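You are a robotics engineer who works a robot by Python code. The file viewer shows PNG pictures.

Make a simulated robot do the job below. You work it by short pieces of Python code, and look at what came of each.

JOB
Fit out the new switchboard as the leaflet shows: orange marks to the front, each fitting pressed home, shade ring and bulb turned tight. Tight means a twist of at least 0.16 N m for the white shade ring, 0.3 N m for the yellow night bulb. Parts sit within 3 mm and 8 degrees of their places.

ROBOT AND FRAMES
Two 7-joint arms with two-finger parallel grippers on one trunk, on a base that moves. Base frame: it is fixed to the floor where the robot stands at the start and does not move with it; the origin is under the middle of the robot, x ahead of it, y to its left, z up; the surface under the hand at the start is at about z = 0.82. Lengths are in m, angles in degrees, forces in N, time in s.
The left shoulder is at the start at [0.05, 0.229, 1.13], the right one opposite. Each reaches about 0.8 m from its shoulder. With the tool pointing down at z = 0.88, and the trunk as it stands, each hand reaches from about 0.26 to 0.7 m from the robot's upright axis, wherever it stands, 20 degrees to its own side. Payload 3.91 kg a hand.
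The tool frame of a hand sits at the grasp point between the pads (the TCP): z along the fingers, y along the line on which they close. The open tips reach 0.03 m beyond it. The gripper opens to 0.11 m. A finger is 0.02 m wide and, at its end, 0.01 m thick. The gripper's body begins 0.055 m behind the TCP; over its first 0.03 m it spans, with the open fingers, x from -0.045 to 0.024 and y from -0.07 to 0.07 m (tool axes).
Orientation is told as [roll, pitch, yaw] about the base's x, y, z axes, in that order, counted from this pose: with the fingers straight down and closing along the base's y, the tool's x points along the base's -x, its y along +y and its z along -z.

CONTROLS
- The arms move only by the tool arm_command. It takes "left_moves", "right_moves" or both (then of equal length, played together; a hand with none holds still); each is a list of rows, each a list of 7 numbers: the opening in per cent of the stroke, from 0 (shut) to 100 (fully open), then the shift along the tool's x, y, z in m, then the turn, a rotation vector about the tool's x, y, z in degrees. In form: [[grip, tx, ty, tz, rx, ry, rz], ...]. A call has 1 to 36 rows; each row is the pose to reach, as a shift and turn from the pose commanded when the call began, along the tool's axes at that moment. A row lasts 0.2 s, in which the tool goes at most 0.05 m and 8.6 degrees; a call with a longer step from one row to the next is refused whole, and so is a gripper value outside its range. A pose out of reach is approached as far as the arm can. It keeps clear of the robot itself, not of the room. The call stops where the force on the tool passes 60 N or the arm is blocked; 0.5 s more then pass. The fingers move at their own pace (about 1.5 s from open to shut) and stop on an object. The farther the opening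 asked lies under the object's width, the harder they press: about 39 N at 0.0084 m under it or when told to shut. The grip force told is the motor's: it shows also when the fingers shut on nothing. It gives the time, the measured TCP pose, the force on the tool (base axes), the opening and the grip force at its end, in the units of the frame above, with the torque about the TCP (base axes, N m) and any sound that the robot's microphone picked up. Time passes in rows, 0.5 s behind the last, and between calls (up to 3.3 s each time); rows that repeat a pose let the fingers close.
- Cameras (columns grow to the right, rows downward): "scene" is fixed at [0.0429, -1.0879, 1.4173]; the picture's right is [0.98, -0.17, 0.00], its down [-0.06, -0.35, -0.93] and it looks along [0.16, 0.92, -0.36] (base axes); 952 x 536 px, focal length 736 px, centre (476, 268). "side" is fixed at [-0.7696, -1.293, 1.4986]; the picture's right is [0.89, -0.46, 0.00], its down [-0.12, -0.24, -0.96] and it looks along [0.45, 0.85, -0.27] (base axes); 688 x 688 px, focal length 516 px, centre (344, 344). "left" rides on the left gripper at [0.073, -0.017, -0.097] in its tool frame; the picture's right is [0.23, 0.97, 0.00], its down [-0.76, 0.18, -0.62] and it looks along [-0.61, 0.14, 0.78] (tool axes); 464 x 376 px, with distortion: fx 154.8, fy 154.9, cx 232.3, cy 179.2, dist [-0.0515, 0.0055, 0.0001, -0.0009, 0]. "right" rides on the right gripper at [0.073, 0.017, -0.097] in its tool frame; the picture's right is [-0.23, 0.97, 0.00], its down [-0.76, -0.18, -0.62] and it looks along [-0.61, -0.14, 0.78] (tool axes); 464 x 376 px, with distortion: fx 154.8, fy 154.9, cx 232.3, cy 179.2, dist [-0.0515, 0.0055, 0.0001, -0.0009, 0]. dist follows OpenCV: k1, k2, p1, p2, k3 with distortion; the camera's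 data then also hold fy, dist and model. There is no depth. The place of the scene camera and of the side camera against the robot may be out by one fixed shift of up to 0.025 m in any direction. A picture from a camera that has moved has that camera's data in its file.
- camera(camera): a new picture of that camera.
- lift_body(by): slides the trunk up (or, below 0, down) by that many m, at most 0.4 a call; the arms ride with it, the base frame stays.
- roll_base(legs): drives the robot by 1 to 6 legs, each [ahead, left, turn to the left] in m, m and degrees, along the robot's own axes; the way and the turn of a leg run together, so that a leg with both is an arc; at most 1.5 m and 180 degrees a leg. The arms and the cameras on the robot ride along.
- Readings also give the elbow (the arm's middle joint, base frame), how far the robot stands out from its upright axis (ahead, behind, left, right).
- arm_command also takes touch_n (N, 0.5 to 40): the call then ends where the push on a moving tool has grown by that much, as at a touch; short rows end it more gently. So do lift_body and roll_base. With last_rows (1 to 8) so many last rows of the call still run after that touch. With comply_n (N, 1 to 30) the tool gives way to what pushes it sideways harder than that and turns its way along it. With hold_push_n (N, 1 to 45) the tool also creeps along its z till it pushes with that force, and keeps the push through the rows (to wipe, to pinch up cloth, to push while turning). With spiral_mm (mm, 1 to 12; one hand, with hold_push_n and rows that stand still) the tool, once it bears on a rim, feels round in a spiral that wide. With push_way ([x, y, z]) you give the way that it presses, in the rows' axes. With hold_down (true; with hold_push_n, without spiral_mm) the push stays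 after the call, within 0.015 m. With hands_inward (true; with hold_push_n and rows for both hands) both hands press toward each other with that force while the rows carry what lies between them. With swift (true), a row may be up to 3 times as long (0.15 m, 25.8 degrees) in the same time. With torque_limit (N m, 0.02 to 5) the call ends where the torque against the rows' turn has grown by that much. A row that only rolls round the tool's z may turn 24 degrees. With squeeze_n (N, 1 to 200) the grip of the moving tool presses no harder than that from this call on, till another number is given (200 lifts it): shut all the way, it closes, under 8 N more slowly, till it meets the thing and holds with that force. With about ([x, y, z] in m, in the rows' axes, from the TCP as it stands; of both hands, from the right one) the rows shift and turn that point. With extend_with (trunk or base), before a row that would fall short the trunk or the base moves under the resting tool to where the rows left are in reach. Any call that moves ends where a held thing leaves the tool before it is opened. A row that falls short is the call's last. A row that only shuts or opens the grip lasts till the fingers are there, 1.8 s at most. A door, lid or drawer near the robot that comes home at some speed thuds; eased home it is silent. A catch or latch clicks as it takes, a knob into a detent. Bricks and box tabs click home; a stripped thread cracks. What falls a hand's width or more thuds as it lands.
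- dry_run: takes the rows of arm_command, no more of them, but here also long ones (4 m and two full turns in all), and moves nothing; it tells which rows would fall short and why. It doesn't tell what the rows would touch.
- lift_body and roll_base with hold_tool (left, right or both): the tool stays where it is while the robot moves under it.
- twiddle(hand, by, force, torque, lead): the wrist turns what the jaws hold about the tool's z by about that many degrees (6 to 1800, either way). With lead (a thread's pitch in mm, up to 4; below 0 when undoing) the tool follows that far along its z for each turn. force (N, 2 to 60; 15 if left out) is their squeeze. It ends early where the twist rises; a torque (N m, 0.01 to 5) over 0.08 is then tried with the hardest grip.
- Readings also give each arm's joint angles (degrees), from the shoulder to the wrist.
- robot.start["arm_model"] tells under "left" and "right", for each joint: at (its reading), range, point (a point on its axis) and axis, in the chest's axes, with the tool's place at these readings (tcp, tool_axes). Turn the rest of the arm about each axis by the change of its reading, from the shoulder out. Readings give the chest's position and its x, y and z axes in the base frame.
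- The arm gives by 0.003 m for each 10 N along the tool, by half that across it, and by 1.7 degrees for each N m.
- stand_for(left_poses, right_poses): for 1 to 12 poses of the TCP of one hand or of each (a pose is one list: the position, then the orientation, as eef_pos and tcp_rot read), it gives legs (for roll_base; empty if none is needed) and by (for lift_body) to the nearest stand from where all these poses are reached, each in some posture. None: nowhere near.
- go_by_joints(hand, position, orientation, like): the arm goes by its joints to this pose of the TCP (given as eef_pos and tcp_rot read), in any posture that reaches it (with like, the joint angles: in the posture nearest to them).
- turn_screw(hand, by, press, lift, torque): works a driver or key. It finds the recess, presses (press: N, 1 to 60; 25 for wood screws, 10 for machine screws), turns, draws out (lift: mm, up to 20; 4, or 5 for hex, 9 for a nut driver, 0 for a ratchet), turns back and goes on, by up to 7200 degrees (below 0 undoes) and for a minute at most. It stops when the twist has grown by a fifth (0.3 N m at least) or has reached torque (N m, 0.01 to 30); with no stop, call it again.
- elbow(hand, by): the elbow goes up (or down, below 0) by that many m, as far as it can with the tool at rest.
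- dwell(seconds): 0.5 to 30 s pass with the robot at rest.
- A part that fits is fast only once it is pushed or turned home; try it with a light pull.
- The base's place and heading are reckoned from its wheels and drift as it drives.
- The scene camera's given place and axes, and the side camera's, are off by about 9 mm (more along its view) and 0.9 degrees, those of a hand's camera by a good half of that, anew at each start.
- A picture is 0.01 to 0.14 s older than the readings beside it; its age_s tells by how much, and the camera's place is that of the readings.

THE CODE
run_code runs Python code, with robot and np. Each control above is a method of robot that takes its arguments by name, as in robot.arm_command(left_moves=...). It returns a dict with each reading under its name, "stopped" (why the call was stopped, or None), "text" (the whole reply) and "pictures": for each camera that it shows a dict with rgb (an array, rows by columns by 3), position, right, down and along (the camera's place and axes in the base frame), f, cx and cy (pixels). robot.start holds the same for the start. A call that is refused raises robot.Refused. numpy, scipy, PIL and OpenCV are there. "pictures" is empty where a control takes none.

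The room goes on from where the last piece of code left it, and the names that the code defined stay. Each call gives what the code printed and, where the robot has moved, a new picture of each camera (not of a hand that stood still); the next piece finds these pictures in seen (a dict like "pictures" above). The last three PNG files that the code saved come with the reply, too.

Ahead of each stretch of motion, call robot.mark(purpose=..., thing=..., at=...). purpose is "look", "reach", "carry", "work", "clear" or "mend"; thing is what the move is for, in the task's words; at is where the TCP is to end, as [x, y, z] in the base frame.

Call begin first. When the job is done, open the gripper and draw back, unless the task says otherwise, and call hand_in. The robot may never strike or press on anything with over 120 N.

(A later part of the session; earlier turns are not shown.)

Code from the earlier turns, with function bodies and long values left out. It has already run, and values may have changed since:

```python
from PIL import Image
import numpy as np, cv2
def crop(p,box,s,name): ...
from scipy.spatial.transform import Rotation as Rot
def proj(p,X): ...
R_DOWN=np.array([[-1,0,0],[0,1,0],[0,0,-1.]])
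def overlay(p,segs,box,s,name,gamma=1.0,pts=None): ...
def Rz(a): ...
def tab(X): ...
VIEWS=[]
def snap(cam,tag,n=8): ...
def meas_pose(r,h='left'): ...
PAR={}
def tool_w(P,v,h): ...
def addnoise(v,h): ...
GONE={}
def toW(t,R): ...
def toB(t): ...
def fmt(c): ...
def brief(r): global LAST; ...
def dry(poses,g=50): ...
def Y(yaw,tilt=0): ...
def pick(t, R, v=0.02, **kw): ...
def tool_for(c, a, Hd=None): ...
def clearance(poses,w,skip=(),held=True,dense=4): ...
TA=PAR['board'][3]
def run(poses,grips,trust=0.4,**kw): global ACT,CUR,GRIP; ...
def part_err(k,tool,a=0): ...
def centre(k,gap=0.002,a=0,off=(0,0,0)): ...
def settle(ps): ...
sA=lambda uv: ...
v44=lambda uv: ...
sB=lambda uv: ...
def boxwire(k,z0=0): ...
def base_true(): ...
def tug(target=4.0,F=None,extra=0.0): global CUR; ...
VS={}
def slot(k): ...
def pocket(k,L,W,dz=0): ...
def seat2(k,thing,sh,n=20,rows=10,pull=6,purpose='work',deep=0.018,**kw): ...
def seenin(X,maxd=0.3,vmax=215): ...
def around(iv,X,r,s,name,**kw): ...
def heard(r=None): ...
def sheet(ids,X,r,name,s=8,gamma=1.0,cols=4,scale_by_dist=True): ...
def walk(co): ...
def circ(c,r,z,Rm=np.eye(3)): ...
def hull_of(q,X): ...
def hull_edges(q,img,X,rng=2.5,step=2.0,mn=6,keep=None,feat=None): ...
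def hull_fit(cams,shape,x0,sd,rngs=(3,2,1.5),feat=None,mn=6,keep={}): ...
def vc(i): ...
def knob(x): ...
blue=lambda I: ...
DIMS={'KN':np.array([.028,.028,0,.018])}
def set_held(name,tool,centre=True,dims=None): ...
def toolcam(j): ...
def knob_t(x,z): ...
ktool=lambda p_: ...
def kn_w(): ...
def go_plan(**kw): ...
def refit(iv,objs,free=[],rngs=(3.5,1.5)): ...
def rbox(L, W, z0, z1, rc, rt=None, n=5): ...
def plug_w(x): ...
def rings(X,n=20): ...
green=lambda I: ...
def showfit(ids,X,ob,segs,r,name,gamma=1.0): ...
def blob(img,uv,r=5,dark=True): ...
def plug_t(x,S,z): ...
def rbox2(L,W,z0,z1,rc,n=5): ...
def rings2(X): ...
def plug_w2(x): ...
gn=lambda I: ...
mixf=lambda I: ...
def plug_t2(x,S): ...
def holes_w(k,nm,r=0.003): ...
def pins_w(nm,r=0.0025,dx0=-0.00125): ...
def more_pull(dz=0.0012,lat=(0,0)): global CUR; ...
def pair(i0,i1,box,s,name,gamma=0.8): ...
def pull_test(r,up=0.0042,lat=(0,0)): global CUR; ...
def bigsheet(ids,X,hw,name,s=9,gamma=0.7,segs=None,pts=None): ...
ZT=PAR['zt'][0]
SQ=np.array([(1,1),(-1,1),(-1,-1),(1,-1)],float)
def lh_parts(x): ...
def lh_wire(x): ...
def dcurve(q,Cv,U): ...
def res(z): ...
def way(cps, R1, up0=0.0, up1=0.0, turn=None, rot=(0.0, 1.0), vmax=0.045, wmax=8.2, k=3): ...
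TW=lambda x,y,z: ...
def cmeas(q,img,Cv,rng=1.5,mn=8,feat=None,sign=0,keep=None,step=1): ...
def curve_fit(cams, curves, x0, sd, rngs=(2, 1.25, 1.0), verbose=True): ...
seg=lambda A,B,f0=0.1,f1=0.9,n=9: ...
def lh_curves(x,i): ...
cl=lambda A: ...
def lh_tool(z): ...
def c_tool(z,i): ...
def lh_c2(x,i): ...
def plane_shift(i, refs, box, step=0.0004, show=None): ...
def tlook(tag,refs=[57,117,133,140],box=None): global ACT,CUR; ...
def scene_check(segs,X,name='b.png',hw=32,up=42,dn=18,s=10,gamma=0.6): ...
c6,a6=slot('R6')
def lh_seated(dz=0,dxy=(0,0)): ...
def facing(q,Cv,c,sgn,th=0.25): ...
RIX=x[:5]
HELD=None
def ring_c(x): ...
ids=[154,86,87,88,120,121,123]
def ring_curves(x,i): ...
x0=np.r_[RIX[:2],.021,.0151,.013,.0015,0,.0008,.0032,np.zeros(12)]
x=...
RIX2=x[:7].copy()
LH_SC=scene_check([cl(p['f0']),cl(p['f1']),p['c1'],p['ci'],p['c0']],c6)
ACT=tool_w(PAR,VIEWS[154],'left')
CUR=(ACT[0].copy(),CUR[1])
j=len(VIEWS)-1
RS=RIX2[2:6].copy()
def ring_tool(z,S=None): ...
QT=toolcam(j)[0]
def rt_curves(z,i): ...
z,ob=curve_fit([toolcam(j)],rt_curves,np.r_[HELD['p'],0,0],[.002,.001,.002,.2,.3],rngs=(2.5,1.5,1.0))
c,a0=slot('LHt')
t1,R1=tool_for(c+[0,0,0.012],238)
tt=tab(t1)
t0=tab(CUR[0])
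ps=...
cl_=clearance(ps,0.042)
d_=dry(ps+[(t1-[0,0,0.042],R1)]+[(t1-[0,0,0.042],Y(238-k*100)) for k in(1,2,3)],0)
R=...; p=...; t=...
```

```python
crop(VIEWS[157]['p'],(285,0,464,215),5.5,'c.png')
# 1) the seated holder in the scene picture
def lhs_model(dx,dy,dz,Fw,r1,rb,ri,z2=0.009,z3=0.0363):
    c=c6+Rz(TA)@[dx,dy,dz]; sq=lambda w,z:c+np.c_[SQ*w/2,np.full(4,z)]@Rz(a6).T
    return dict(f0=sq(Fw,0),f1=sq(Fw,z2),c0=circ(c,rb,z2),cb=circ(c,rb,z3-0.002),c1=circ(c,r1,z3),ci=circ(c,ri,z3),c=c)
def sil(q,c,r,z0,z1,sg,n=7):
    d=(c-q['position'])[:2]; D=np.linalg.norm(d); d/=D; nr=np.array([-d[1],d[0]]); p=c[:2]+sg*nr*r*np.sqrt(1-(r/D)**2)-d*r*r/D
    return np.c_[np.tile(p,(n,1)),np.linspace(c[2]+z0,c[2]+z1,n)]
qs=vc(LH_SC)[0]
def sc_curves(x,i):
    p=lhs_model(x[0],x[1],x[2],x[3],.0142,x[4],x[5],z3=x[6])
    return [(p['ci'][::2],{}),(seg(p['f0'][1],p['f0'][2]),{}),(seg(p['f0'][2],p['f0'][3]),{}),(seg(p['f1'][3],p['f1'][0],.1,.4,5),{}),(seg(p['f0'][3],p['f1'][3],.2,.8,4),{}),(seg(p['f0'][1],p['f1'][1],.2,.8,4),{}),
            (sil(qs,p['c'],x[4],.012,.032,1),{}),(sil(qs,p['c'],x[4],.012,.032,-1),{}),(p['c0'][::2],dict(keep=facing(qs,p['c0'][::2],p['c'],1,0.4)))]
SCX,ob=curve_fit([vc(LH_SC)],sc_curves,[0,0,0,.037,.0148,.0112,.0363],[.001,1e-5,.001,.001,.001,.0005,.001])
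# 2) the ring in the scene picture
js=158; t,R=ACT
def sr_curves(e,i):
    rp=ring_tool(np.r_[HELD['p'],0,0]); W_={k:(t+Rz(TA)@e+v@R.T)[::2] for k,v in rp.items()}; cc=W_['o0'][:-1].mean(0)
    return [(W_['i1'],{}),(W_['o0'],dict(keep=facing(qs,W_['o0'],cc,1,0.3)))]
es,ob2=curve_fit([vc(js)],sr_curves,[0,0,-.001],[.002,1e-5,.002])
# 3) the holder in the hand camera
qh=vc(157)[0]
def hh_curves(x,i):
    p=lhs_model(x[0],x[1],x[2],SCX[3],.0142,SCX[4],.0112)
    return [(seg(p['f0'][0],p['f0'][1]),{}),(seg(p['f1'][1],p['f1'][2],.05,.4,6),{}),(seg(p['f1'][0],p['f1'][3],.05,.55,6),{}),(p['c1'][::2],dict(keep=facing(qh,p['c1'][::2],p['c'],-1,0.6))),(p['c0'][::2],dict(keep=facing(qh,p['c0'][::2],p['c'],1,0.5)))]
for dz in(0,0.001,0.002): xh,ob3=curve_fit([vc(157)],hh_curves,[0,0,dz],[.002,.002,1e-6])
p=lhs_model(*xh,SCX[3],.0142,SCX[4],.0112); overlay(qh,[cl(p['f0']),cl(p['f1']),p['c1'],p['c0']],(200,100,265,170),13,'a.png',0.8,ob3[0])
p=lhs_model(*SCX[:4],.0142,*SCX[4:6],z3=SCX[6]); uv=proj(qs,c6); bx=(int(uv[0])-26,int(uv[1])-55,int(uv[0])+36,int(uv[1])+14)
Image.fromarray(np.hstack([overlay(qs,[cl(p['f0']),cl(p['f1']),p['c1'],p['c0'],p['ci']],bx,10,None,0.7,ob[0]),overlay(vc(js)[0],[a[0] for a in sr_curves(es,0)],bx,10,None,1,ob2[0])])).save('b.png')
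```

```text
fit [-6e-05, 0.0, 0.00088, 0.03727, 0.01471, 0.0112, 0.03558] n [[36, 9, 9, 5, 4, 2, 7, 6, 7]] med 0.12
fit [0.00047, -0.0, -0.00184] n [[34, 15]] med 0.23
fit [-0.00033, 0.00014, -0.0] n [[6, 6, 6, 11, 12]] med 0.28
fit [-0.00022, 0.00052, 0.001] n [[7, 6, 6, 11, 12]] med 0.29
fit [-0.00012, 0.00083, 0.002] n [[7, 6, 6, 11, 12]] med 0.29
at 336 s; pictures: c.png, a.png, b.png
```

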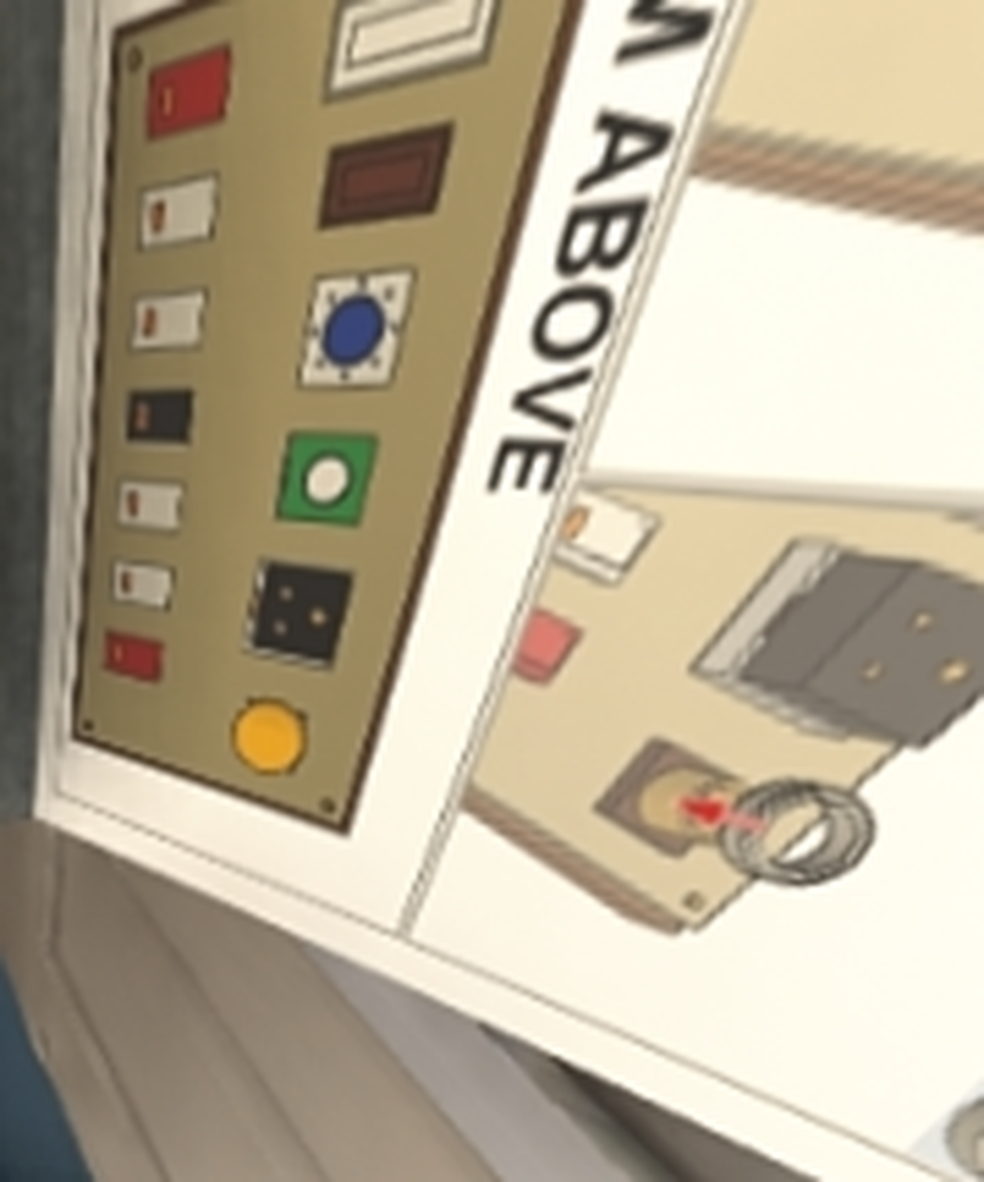

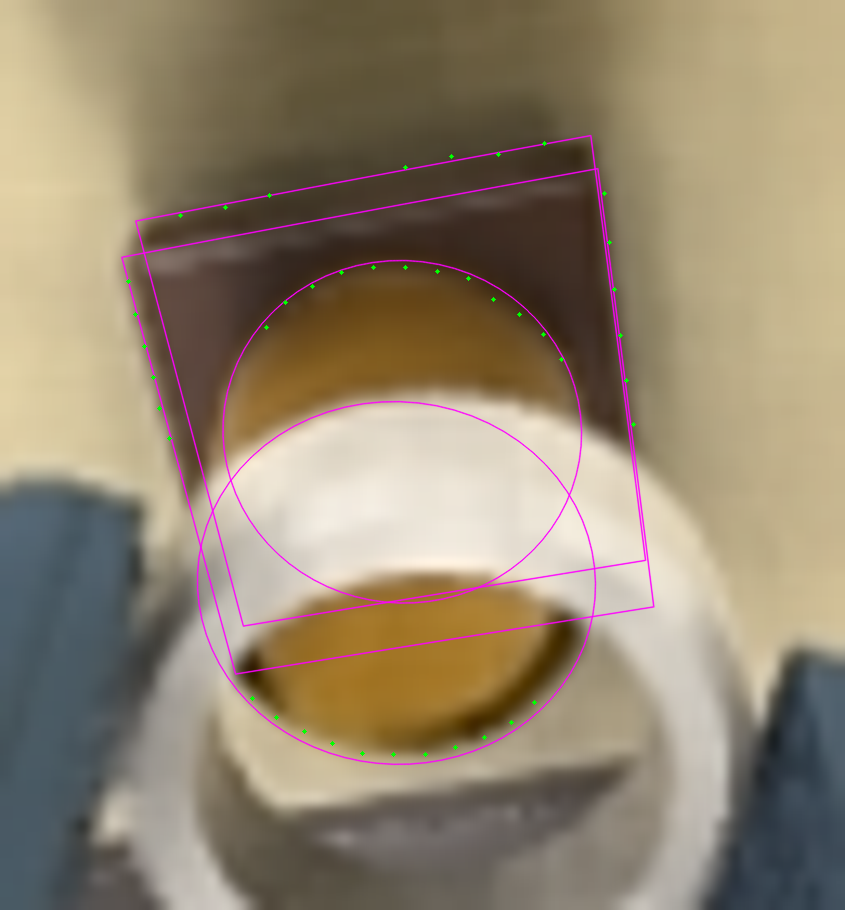

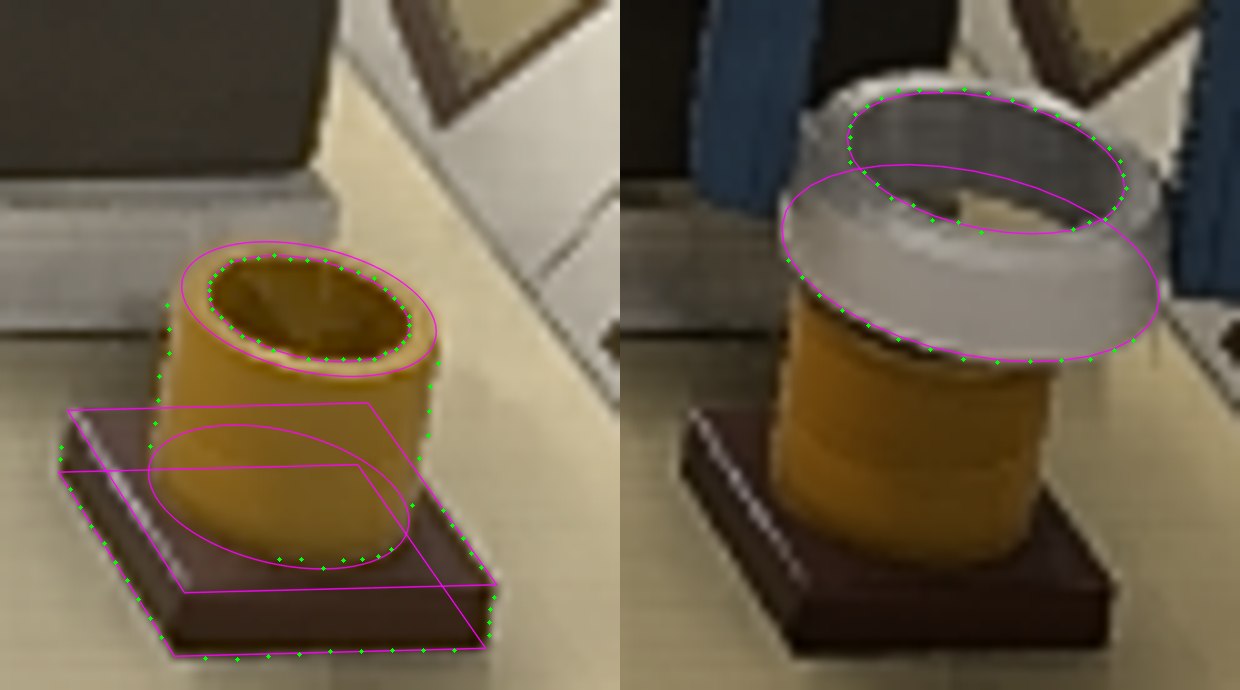

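```python
def ring_look(tag,show=True):
    global ACT,CUR,t,R,qh
    snap('left',tag); iv=len(VIEWS)-1; addnoise(VIEWS[iv],'left'); snap('scene',tag); js=iv+1; k='nl%.2f'%VIEWS[iv]['read']['t']
    PAR[k][:3]=Rz(TA)@[0.0002,-0.0007,-0.0015]; t,R=tool_w(PAR,VIEWS[iv],'left'); qh=vc(iv)[0]
    es,ob2=curve_fit([vc(js)],sr_curves,[0,0,0],[.002,1e-5,.002]); xh,ob3=curve_fit([vc(iv)],hh_curves,[0,0,0],[.002,.002,1e-6])
    vs=np.array([.5,1,-.657]); vh=Rz(TA).T@(qh['position']-(c6+[0,0,.018])); vh/=vh[2]; a=es-[SCX[0],0,0.00016]; b=-xh
    u=np.linalg.lstsq(np.c_[vs,-vh],b-a,rcond=None)[0]; e=(a+vs*u[0]+b+vh*u[1])/2; print('  tool error',np.round(e*1000,2),'mismatch',np.round((a+vs*u[0]-b-vh*u[1])*1000,2))
    if show:
        p=lhs_model(*xh,SCX[3],.0142,SCX[4],.0112); A=overlay(qh,[cl(p['f0']),cl(p['f1']),p['c1'],p['c0']],(200,105,268,185),9,None,0.8,ob3[0])
        uv=proj(qs,c6); bx=(int(uv[0])-30,int(uv[1])-58,int(uv[0])+38,int(uv[1])+22); B_=overlay(vc(js)[0],[a_[0] for a_ in sr_curves(es,0)],bx,9,None,0.9,ob2[0]); Image.fromarray(np.hstack([A,B_])).save('a.png')
    PAR[k][:3]+=Rz(TA)@e; ACT=tool_w(PAR,VIEWS[iv],'left'); CUR=(ACT[0].copy(),CUR[1]); return iv
k='nl%.2f'%VIEWS[157]['read']['t']; PAR[k][:3]=Rz(TA)@[0.00018,-0.00068,-0.00155]; ACT=tool_w(PAR,VIEWS[157],'left'); CUR=(ACT[0].copy(),CUR[1])
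AR=238-a6; part_err('LHt',ACT,AR)
centre('LHt',0.003,a=AR+0.19,off=(0.0002,-0.0005,0))
iv=ring_look('LHt centred'); d,rv=part_err('LHt',ACT,AR)
```

```text
part vs LHt mm [ 2.29 -3.38  8.71] deg [ 0.04 -0.06  0.19]
t 337.1 F [-0.1, -0.1, -0.8] T [-0.01, 0.01, 0.0] w 0.0412 gf 17.5 q [71.2, 14.0, -73.2, 48.7, -111.5, 86.6, 152.2] elb z 1.1552 chest z 1.2486
   at [0.5279 -0.3909 0.9423] rpy [ 2.0000e-02 -6.0000e-02 -1.2182e+02] off mm [0.3 0.6 2.3] deg [-0.05  0.02  0.16]
fit [-0.00043, -0.0, -0.00054] n [[35, 14]] med 0.18
fit [0.00054, -6e-05, -0.0] n [[8, 6, 5, 11, 7]] med 0.3
  tool error [-0.54 -0.22 -0.55] mismatch [ 0.11 -0.05  0.01]
   part vs LHt mm [ 0.04 -0.73  3.21] deg [ 0.02 -0.06  0.18]
at 337 s; pictures: scene, left, side, a.png
```

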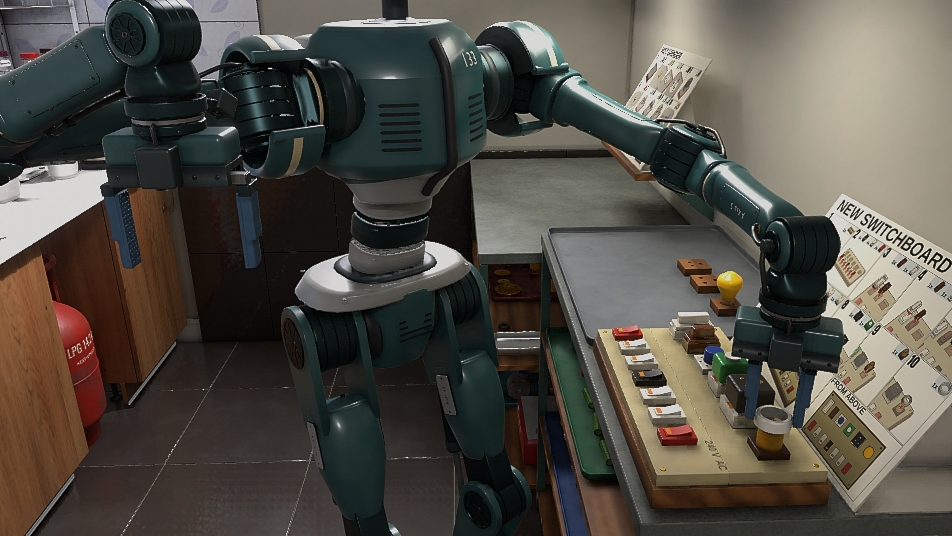

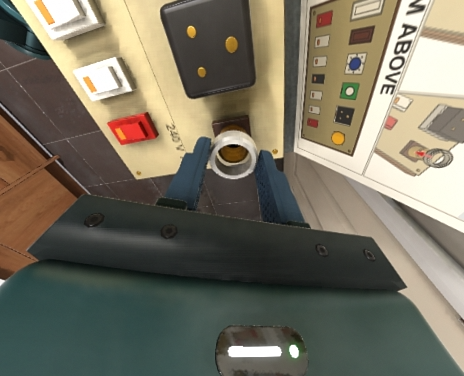

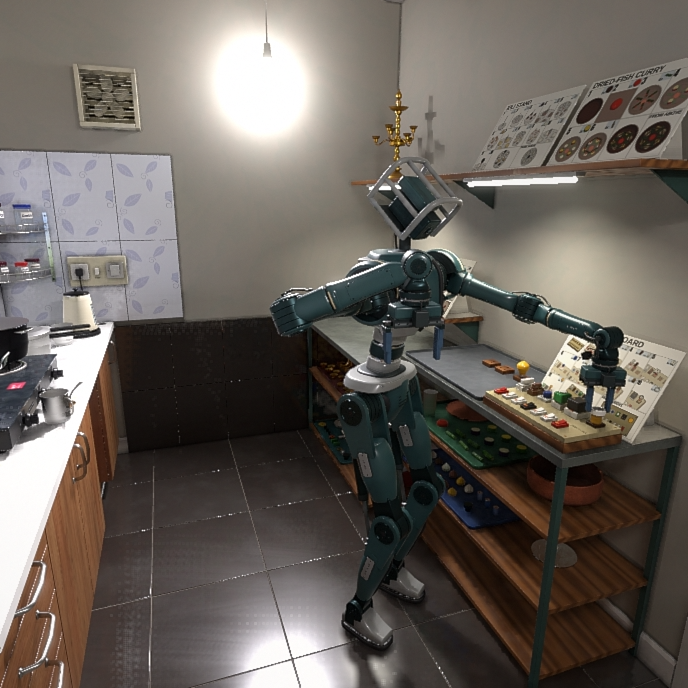

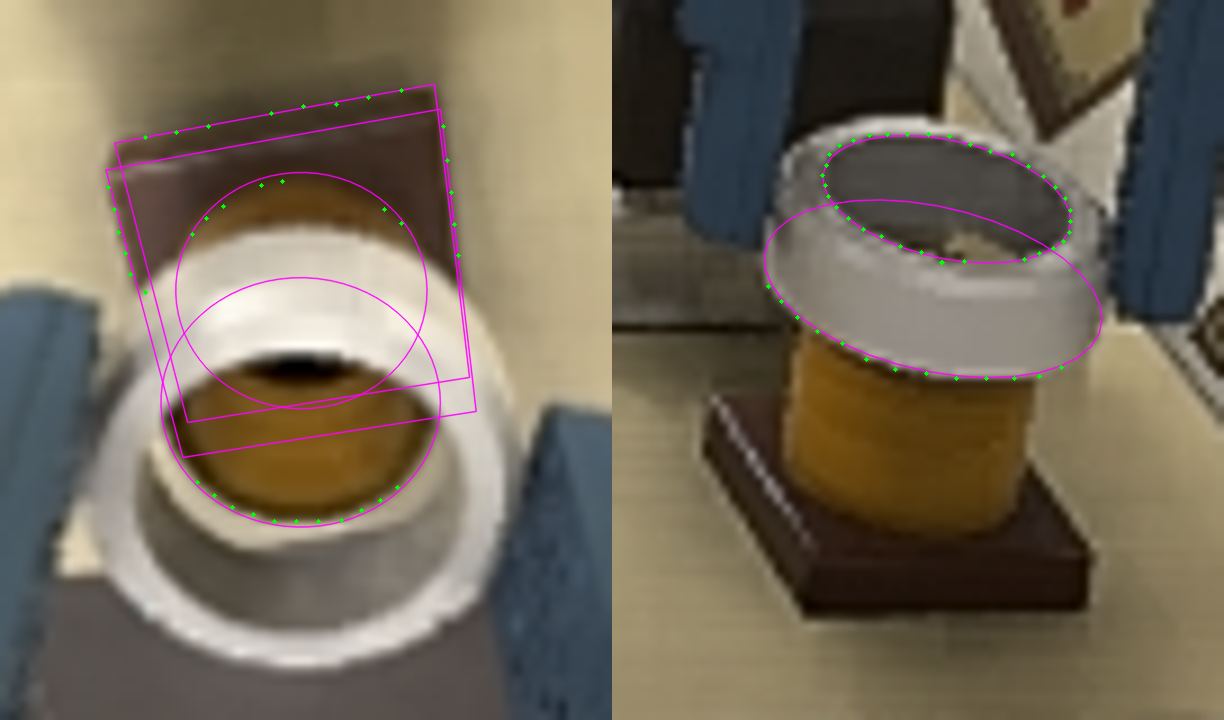

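```python
robot.mark(purpose='carry',thing='white shade ring',at=toB(CUR[0]-[0,0,0.022]))
zs=toW(*meas_pose(LAST))[0][2]
p=(CUR[0]+Rz(TA)@[0.0,0.0010,0],CUR[1]); r=run([p]*8,0,hold_push_n=4)
print('sank',(ACT[0][2]-zs)*1000); print(r['text'])
m=ACT; snap('left','ring on'); iv=len(VIEWS)-1; addnoise(VIEWS[iv],'left'); crop(VIEWS[iv]['p'],(190,105,280,195),9,'a.png')
t,R=m[0]+Rz(TA)@[-0.0003,-0.0009,-0.002],m[1]; scene_check([a_[0] for a_ in sr_curves(np.zeros(3),0)],c6,up=50,dn=12)
```

```text
t 339.0 F [-0.2, 0.5, -0.5] T [-0.04, 0.02, -0.03] w 0.0412 gf 17.6 q [70.1, 13.6, -73.6, 47.7, -111.8, 85.2, 151.7] elb z 1.1506 chest z 1.2486 left_mean force: [0.07, -0.1, -0.19]
   at [0.5278 -0.3901 0.9286] rpy [-4.0000e-02 -5.0000e-02 -1.2183e+02] off mm [  0.2   0.7 -11.6] deg [-0.    0.06  0.11]
sank -13.665479645115441
t: 339.0
left_eef_pos: [0.5324, -0.3821, 0.9291]
left_tcp_rot: [0.0, -0.1, -121.1]
left_force: [-0.2, 0.5, -0.5]
left_mean force: [0.07, -0.1, -0.19]
left_ft_torque: [-0.04, 0.02, -0.03]
left_gripper_width: 0.0412
left_grip_force: 17.6
left_joint angles: [70.1, 13.6, -73.6, 47.7, -111.8, 85.2, 151.7]
left_elbow: [0.5272, -0.082, 1.1506]
right_eef_pos: [-0.0996, -0.3575, 1.1732]
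right_tcp_rot: [0.1, 0.2, -100.4]
right_force: [0.1, 0.9, 0.3]
right_mean force: [-0.24, 0.19, 0.13]
right_ft_torque: [-0.02, 0.01, 0.0]
right_gripper_width: 0.1102
right_grip_force: 0.0
right_joint angles: [110.8, 97.3, -83.9, 128.5, -74.5, 112.2, -106.1]
right_elbow: [-0.339, -0.2159, 1.2429]
left joints allow a turn about the tool's z of: [320.0, -20.0]
trunk travel left (down, up): [-0.468, 0.035]
robot x, y, heading: [0.1153, 0.076, -61.0]
stands out: [0.663, 0.295, 0.353, 0.6]
chest position: [0.1183, 0.0745, 1.2486]
chest axes: [[0.4899, -0.8718, 0.0], [0.8718, 0.4899, 0.0], [0.0, 0.0, 1.0]]
stops so far: 1
at 339 s; pictures: scene, left, side, a.png, b.png
```

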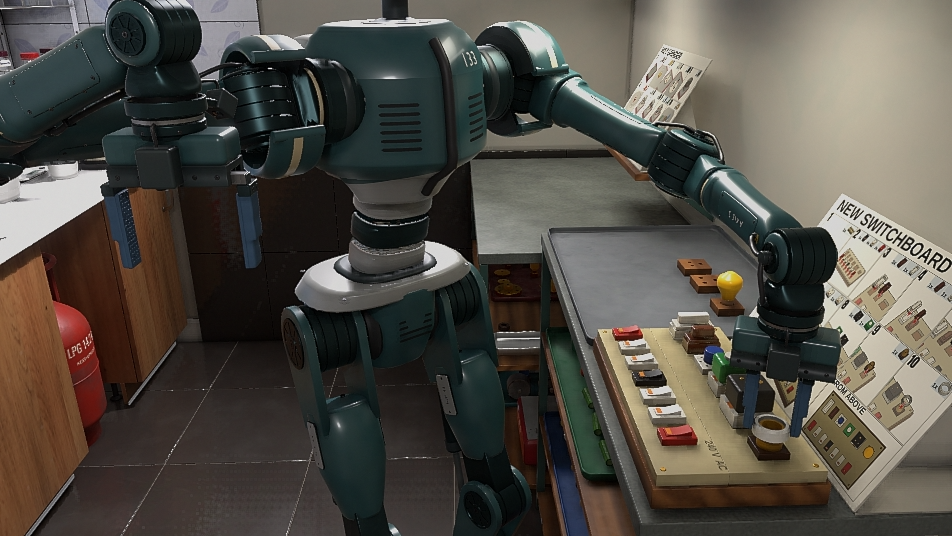

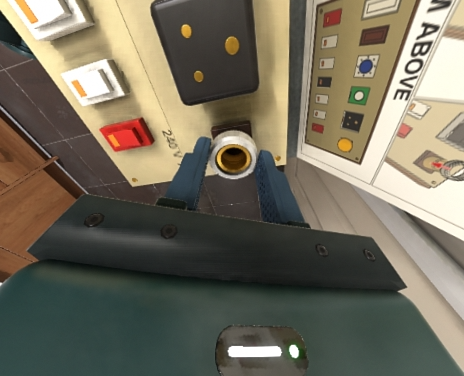

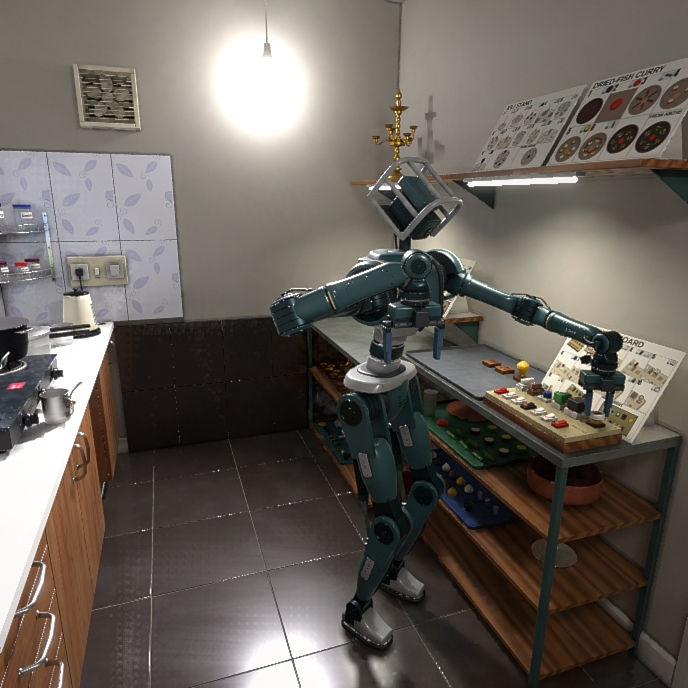

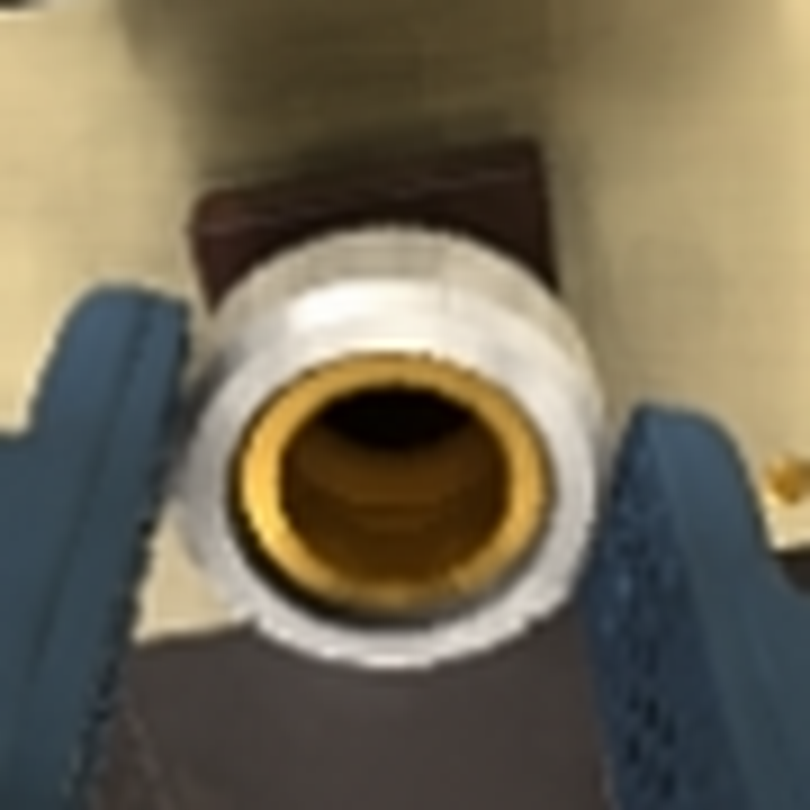

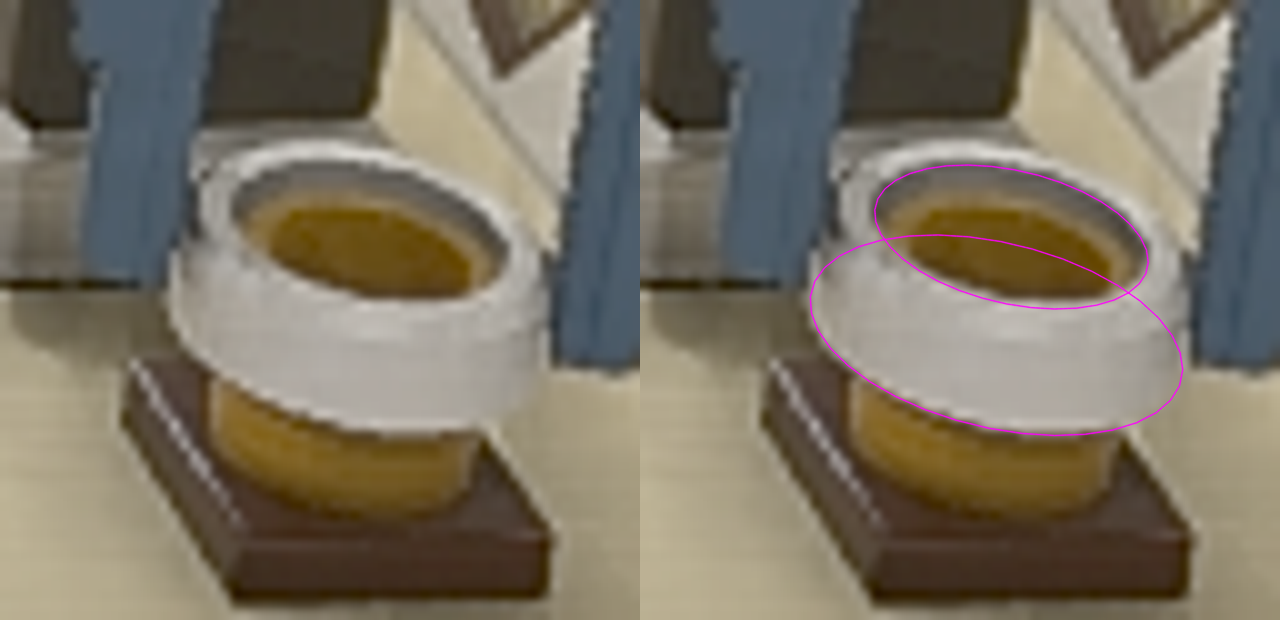

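```python
r=run([CUR]*9,0,hold_push_n=4)
print('sank',(ACT[0][2]-zs)*1000, 'ring underside above flange mm', 27+3.2+(ACT[0][2]-zs)*1000)
m=ACT; t,R=m[0]+Rz(TA)@[-0.0003,-0.0009,-0.002],m[1]; scene_check([a_[0] for a_ in sr_curves(np.zeros(3),0)],c6,up=45,dn=17)
```

```text
t 341.0 F [1.0, 0.6, 4.2] T [0.03, -0.03, -0.04] w 0.0412 gf 17.3 q [69.5, 12.9, -73.8, 46.1, -112.1, 84.0, 150.9] elb z 1.15 chest z 1.2486 left_mean force: [0.35, -0.19, 1.36]
   at [0.5281 -0.3906 0.9191] rpy [-5.0000e-02 -7.0000e-02 -1.2195e+02] off mm [ 0.3 -0.5 -9.5] deg [-0.02  0.06 -0.02]
sank -23.20412803549088 ring underside above flange mm 6.995871964509121
at 341 s; pictures: scene, left, side, b.png
```

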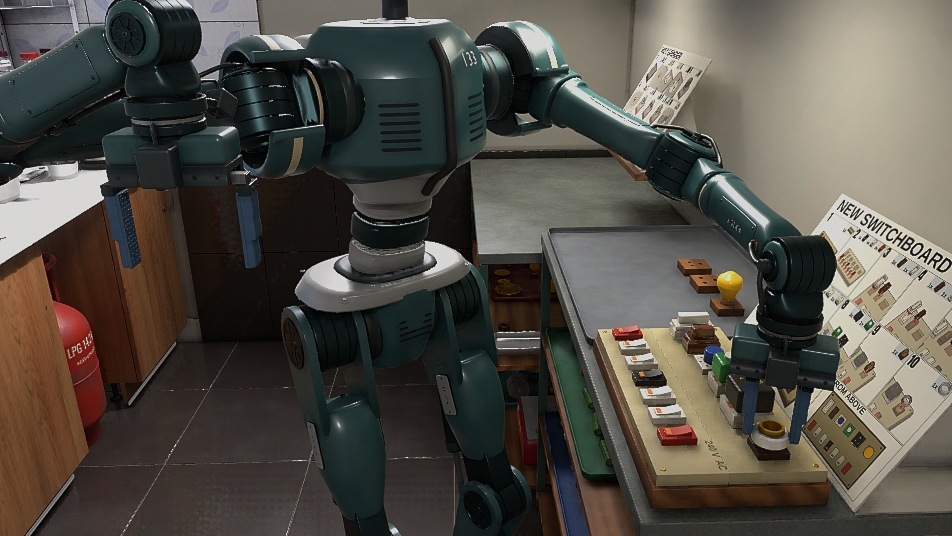

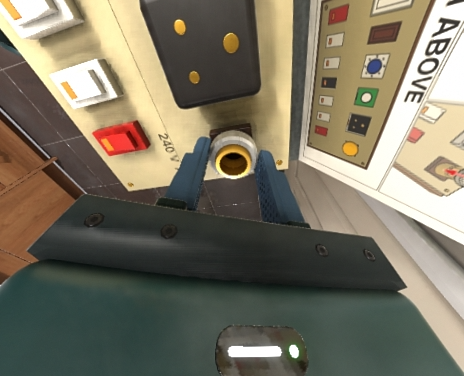

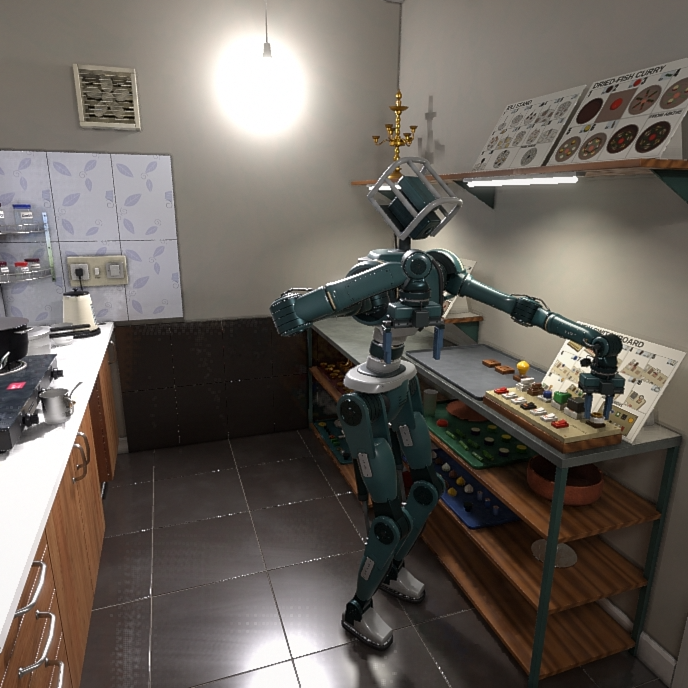

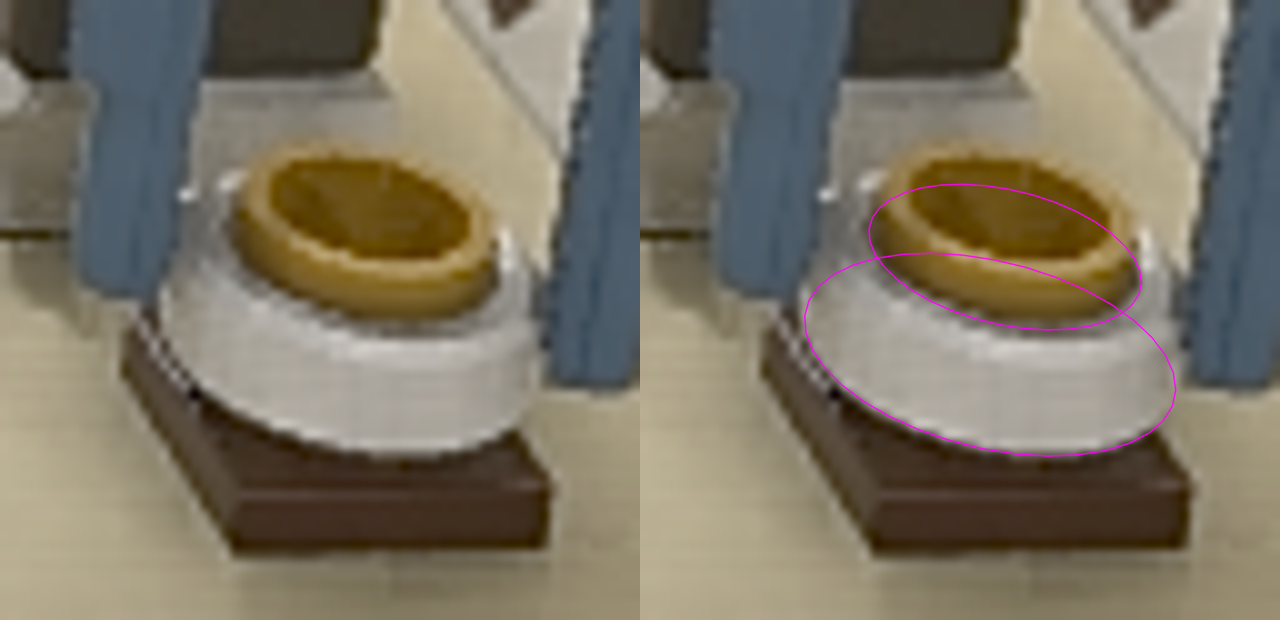

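```python
def after(r):
    global CUR,ACT
    brief(r); ACT=toW(*meas_pose(r)); CUR=(ACT[0].copy(),ACT[1].copy()); print('   at',fmt(ACT),[l for l in r['text'].split('\n') if 'allow' in l])
def turn(deg,step=15,about=None,grip=0,**kw):
    n=int(np.ceil(abs(deg)/step)); a=np.r_[np.linspace(0,deg,n+1)[1:]]; a=np.r_[a[0]*0.5,a] if n>3 else a
    rows=[[grip,0,0,0,0,0,float(v)] for v in a]
    if about is not None: kw['about']=list(about)
    z=toW(*meas_pose(LAST))[0][2]; j7=LAST['left_joint angles'][6]; r=robot.arm_command(left_moves=rows,**kw); after(r)
    print('   turned',round(j7-r['left_joint angles'][6],1),'sank mm',round((z-ACT[0][2])*1000,2)); return r
Z_RING0=ACT[0][2]
robot.mark(purpose='work',thing='white shade ring',at=toB(CUR[0]-[0,0,0.007]))
try: r=turn(312,15,about=(-0.0013,0,0),hold_push_n=4,torque_limit=0.12,squeeze_n=10)
except robot.Refused as e: print('refused',e)
m=ACT; t,R=m[0]+Rz(TA)@[-0.001,-0.0009,-0.002],m[1]; scene_check([a_[0] for a_ in sr_curves(np.zeros(3),0)],c6,up=45,dn=17)
```

```text
t 346.1 F [0.4, 0.8, 3.5] T [-0.03, 0.07, 0.05] w 0.0413 gf 11.7 q [75.5, 13.3, -89.8, 45.5, -97.9, 78.1, -159.4] elb z 1.1746 chest z 1.2486
   at [0.5268 -0.3907 0.9176] rpy [-6.000e-02  2.600e-01 -7.379e+01] ["left joints allow a turn about the tool's z of: [10.0, -330.0]"]
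   turned 310.3 sank mm 1.52
at 346 s; pictures: scene, left, side, b.png
```

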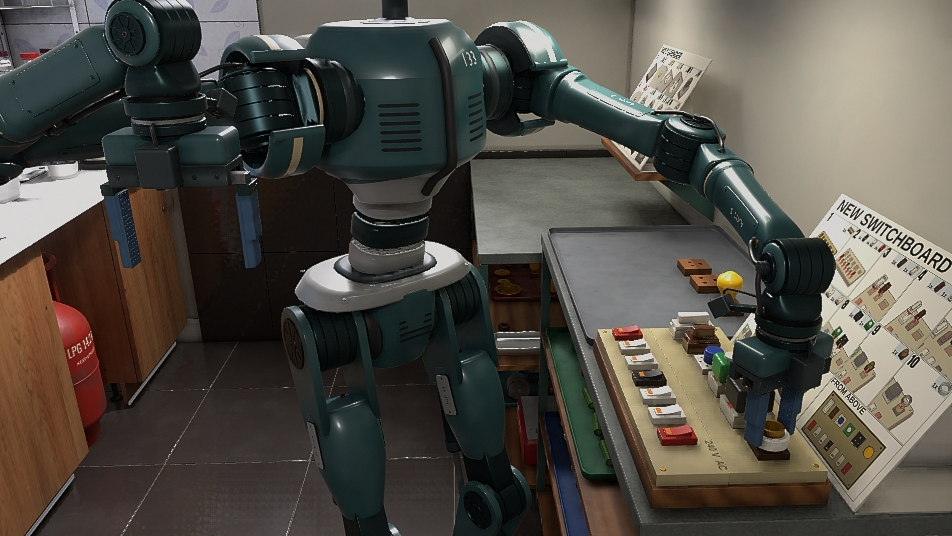

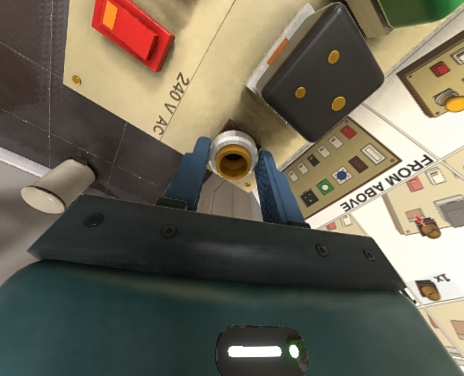

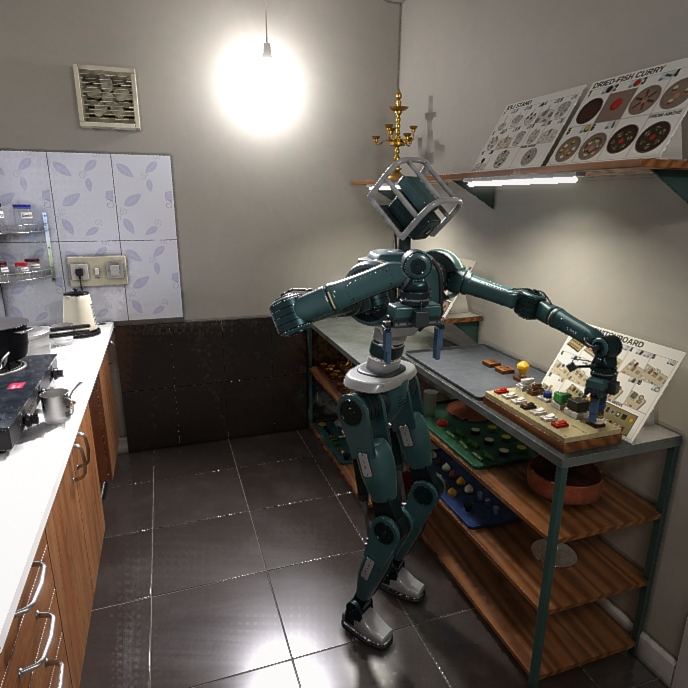

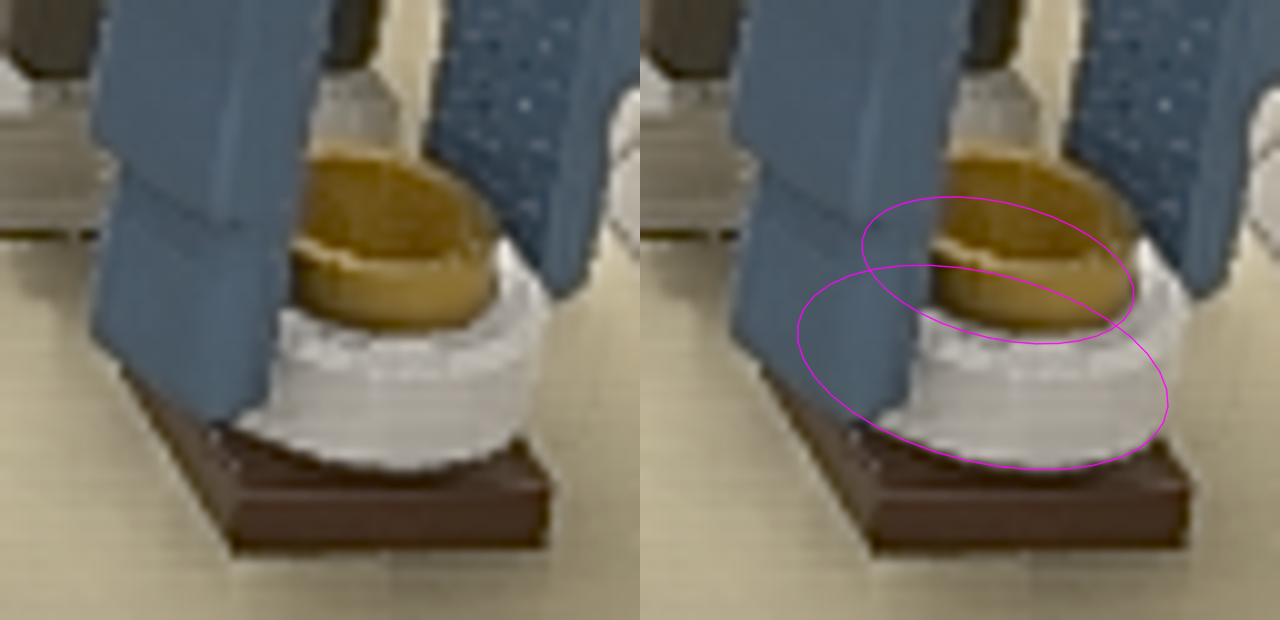

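```python
def ring_z(js,z0,show=None,keepx=None):
    def cv(x,i):
        c=c6+Rz(TA)@[x[0],0,0.009+x[1]]; o0=circ(c,0.0209,0)[::1]; f=facing(qs,o0,c,1,0.88)
        return [(o0,dict(keep=(lambda k,p:f(k,p) and (keepx is None or keepx[0]<p[0]<keepx[1])),feat=lambda a:a[...,2],mn=15))]
    x,ob=curve_fit([vc(js)],cv,[0,z0],[.0002,.003],rngs=(2.5,1.5))
    if show: uv=proj(qs,c6); overlay(vc(js)[0],[cv(x,0)[0][0]],(int(uv[0])-32,int(uv[1])-45,int(uv[0])+32,int(uv[1])+17),10,show,0.7,ob[0])
    return x[1]
print([(i,v['cam'],v['tag']) for i,v in enumerate(VIEWS) if i>158])
za=ring_z(len(VIEWS)-2,0.007); zb=ring_z(len(VIEWS)-1,0.005,'a.png'); print(za,zb,(za-zb)*360/312)
snap('left','ring turn 1'); iv=len(VIEWS)-1; addnoise(VIEWS[iv],'left')
def bar_curves(z,i):
    return [(circ(z[:3],.0112,0)[::2],{})]
zb_,ob=curve_fit([toolcam(iv)],bar_curves,[-.0013,-.0003,0.0339-0.022],[.001,.001,.002])
z,ob=curve_fit([toolcam(iv)],lambda z,i:[rt_curves(z,i)[k] for k in(0,1,3)],np.r_[HELD['p'],0,0],[.002,.001,.0003,.2,.3],rngs=(1.5,1.0))
overlay(QT,list(ring_tool(z).values())[:3]+[circ(zb_,.0112,0)],(195,118,275,193),11,'b.png',1.0,ob[0])
crop(VIEWS[iv]['p'],(364,20,464,140),8,'c.png')
```

```text
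[(159, 'left', 'LHt centred'), (160, 'scene', 'LHt centred'), (161, 'left', 'ring on'), (162, 'scene', 'check'), (163, 'scene', 'check'), (164, 'scene', 'check')]
fit [-4e-05, 0.00743] n [[11]] med 0.07
fit [1e-05, 0.00547] n [[11]] med 0.19
0.007426577612124295 0.005471598550177953 0.0022557450714765486
fit [-0.00148, -0.00029, 0.01325] n [[37]] med 0.06
fit [-0.00131, -0.00041, 0.0337, -0.03265, -0.18443] n [[9, 6, 9]] med 0.1
at 346 s; pictures: a.png, b.png, c.png
```

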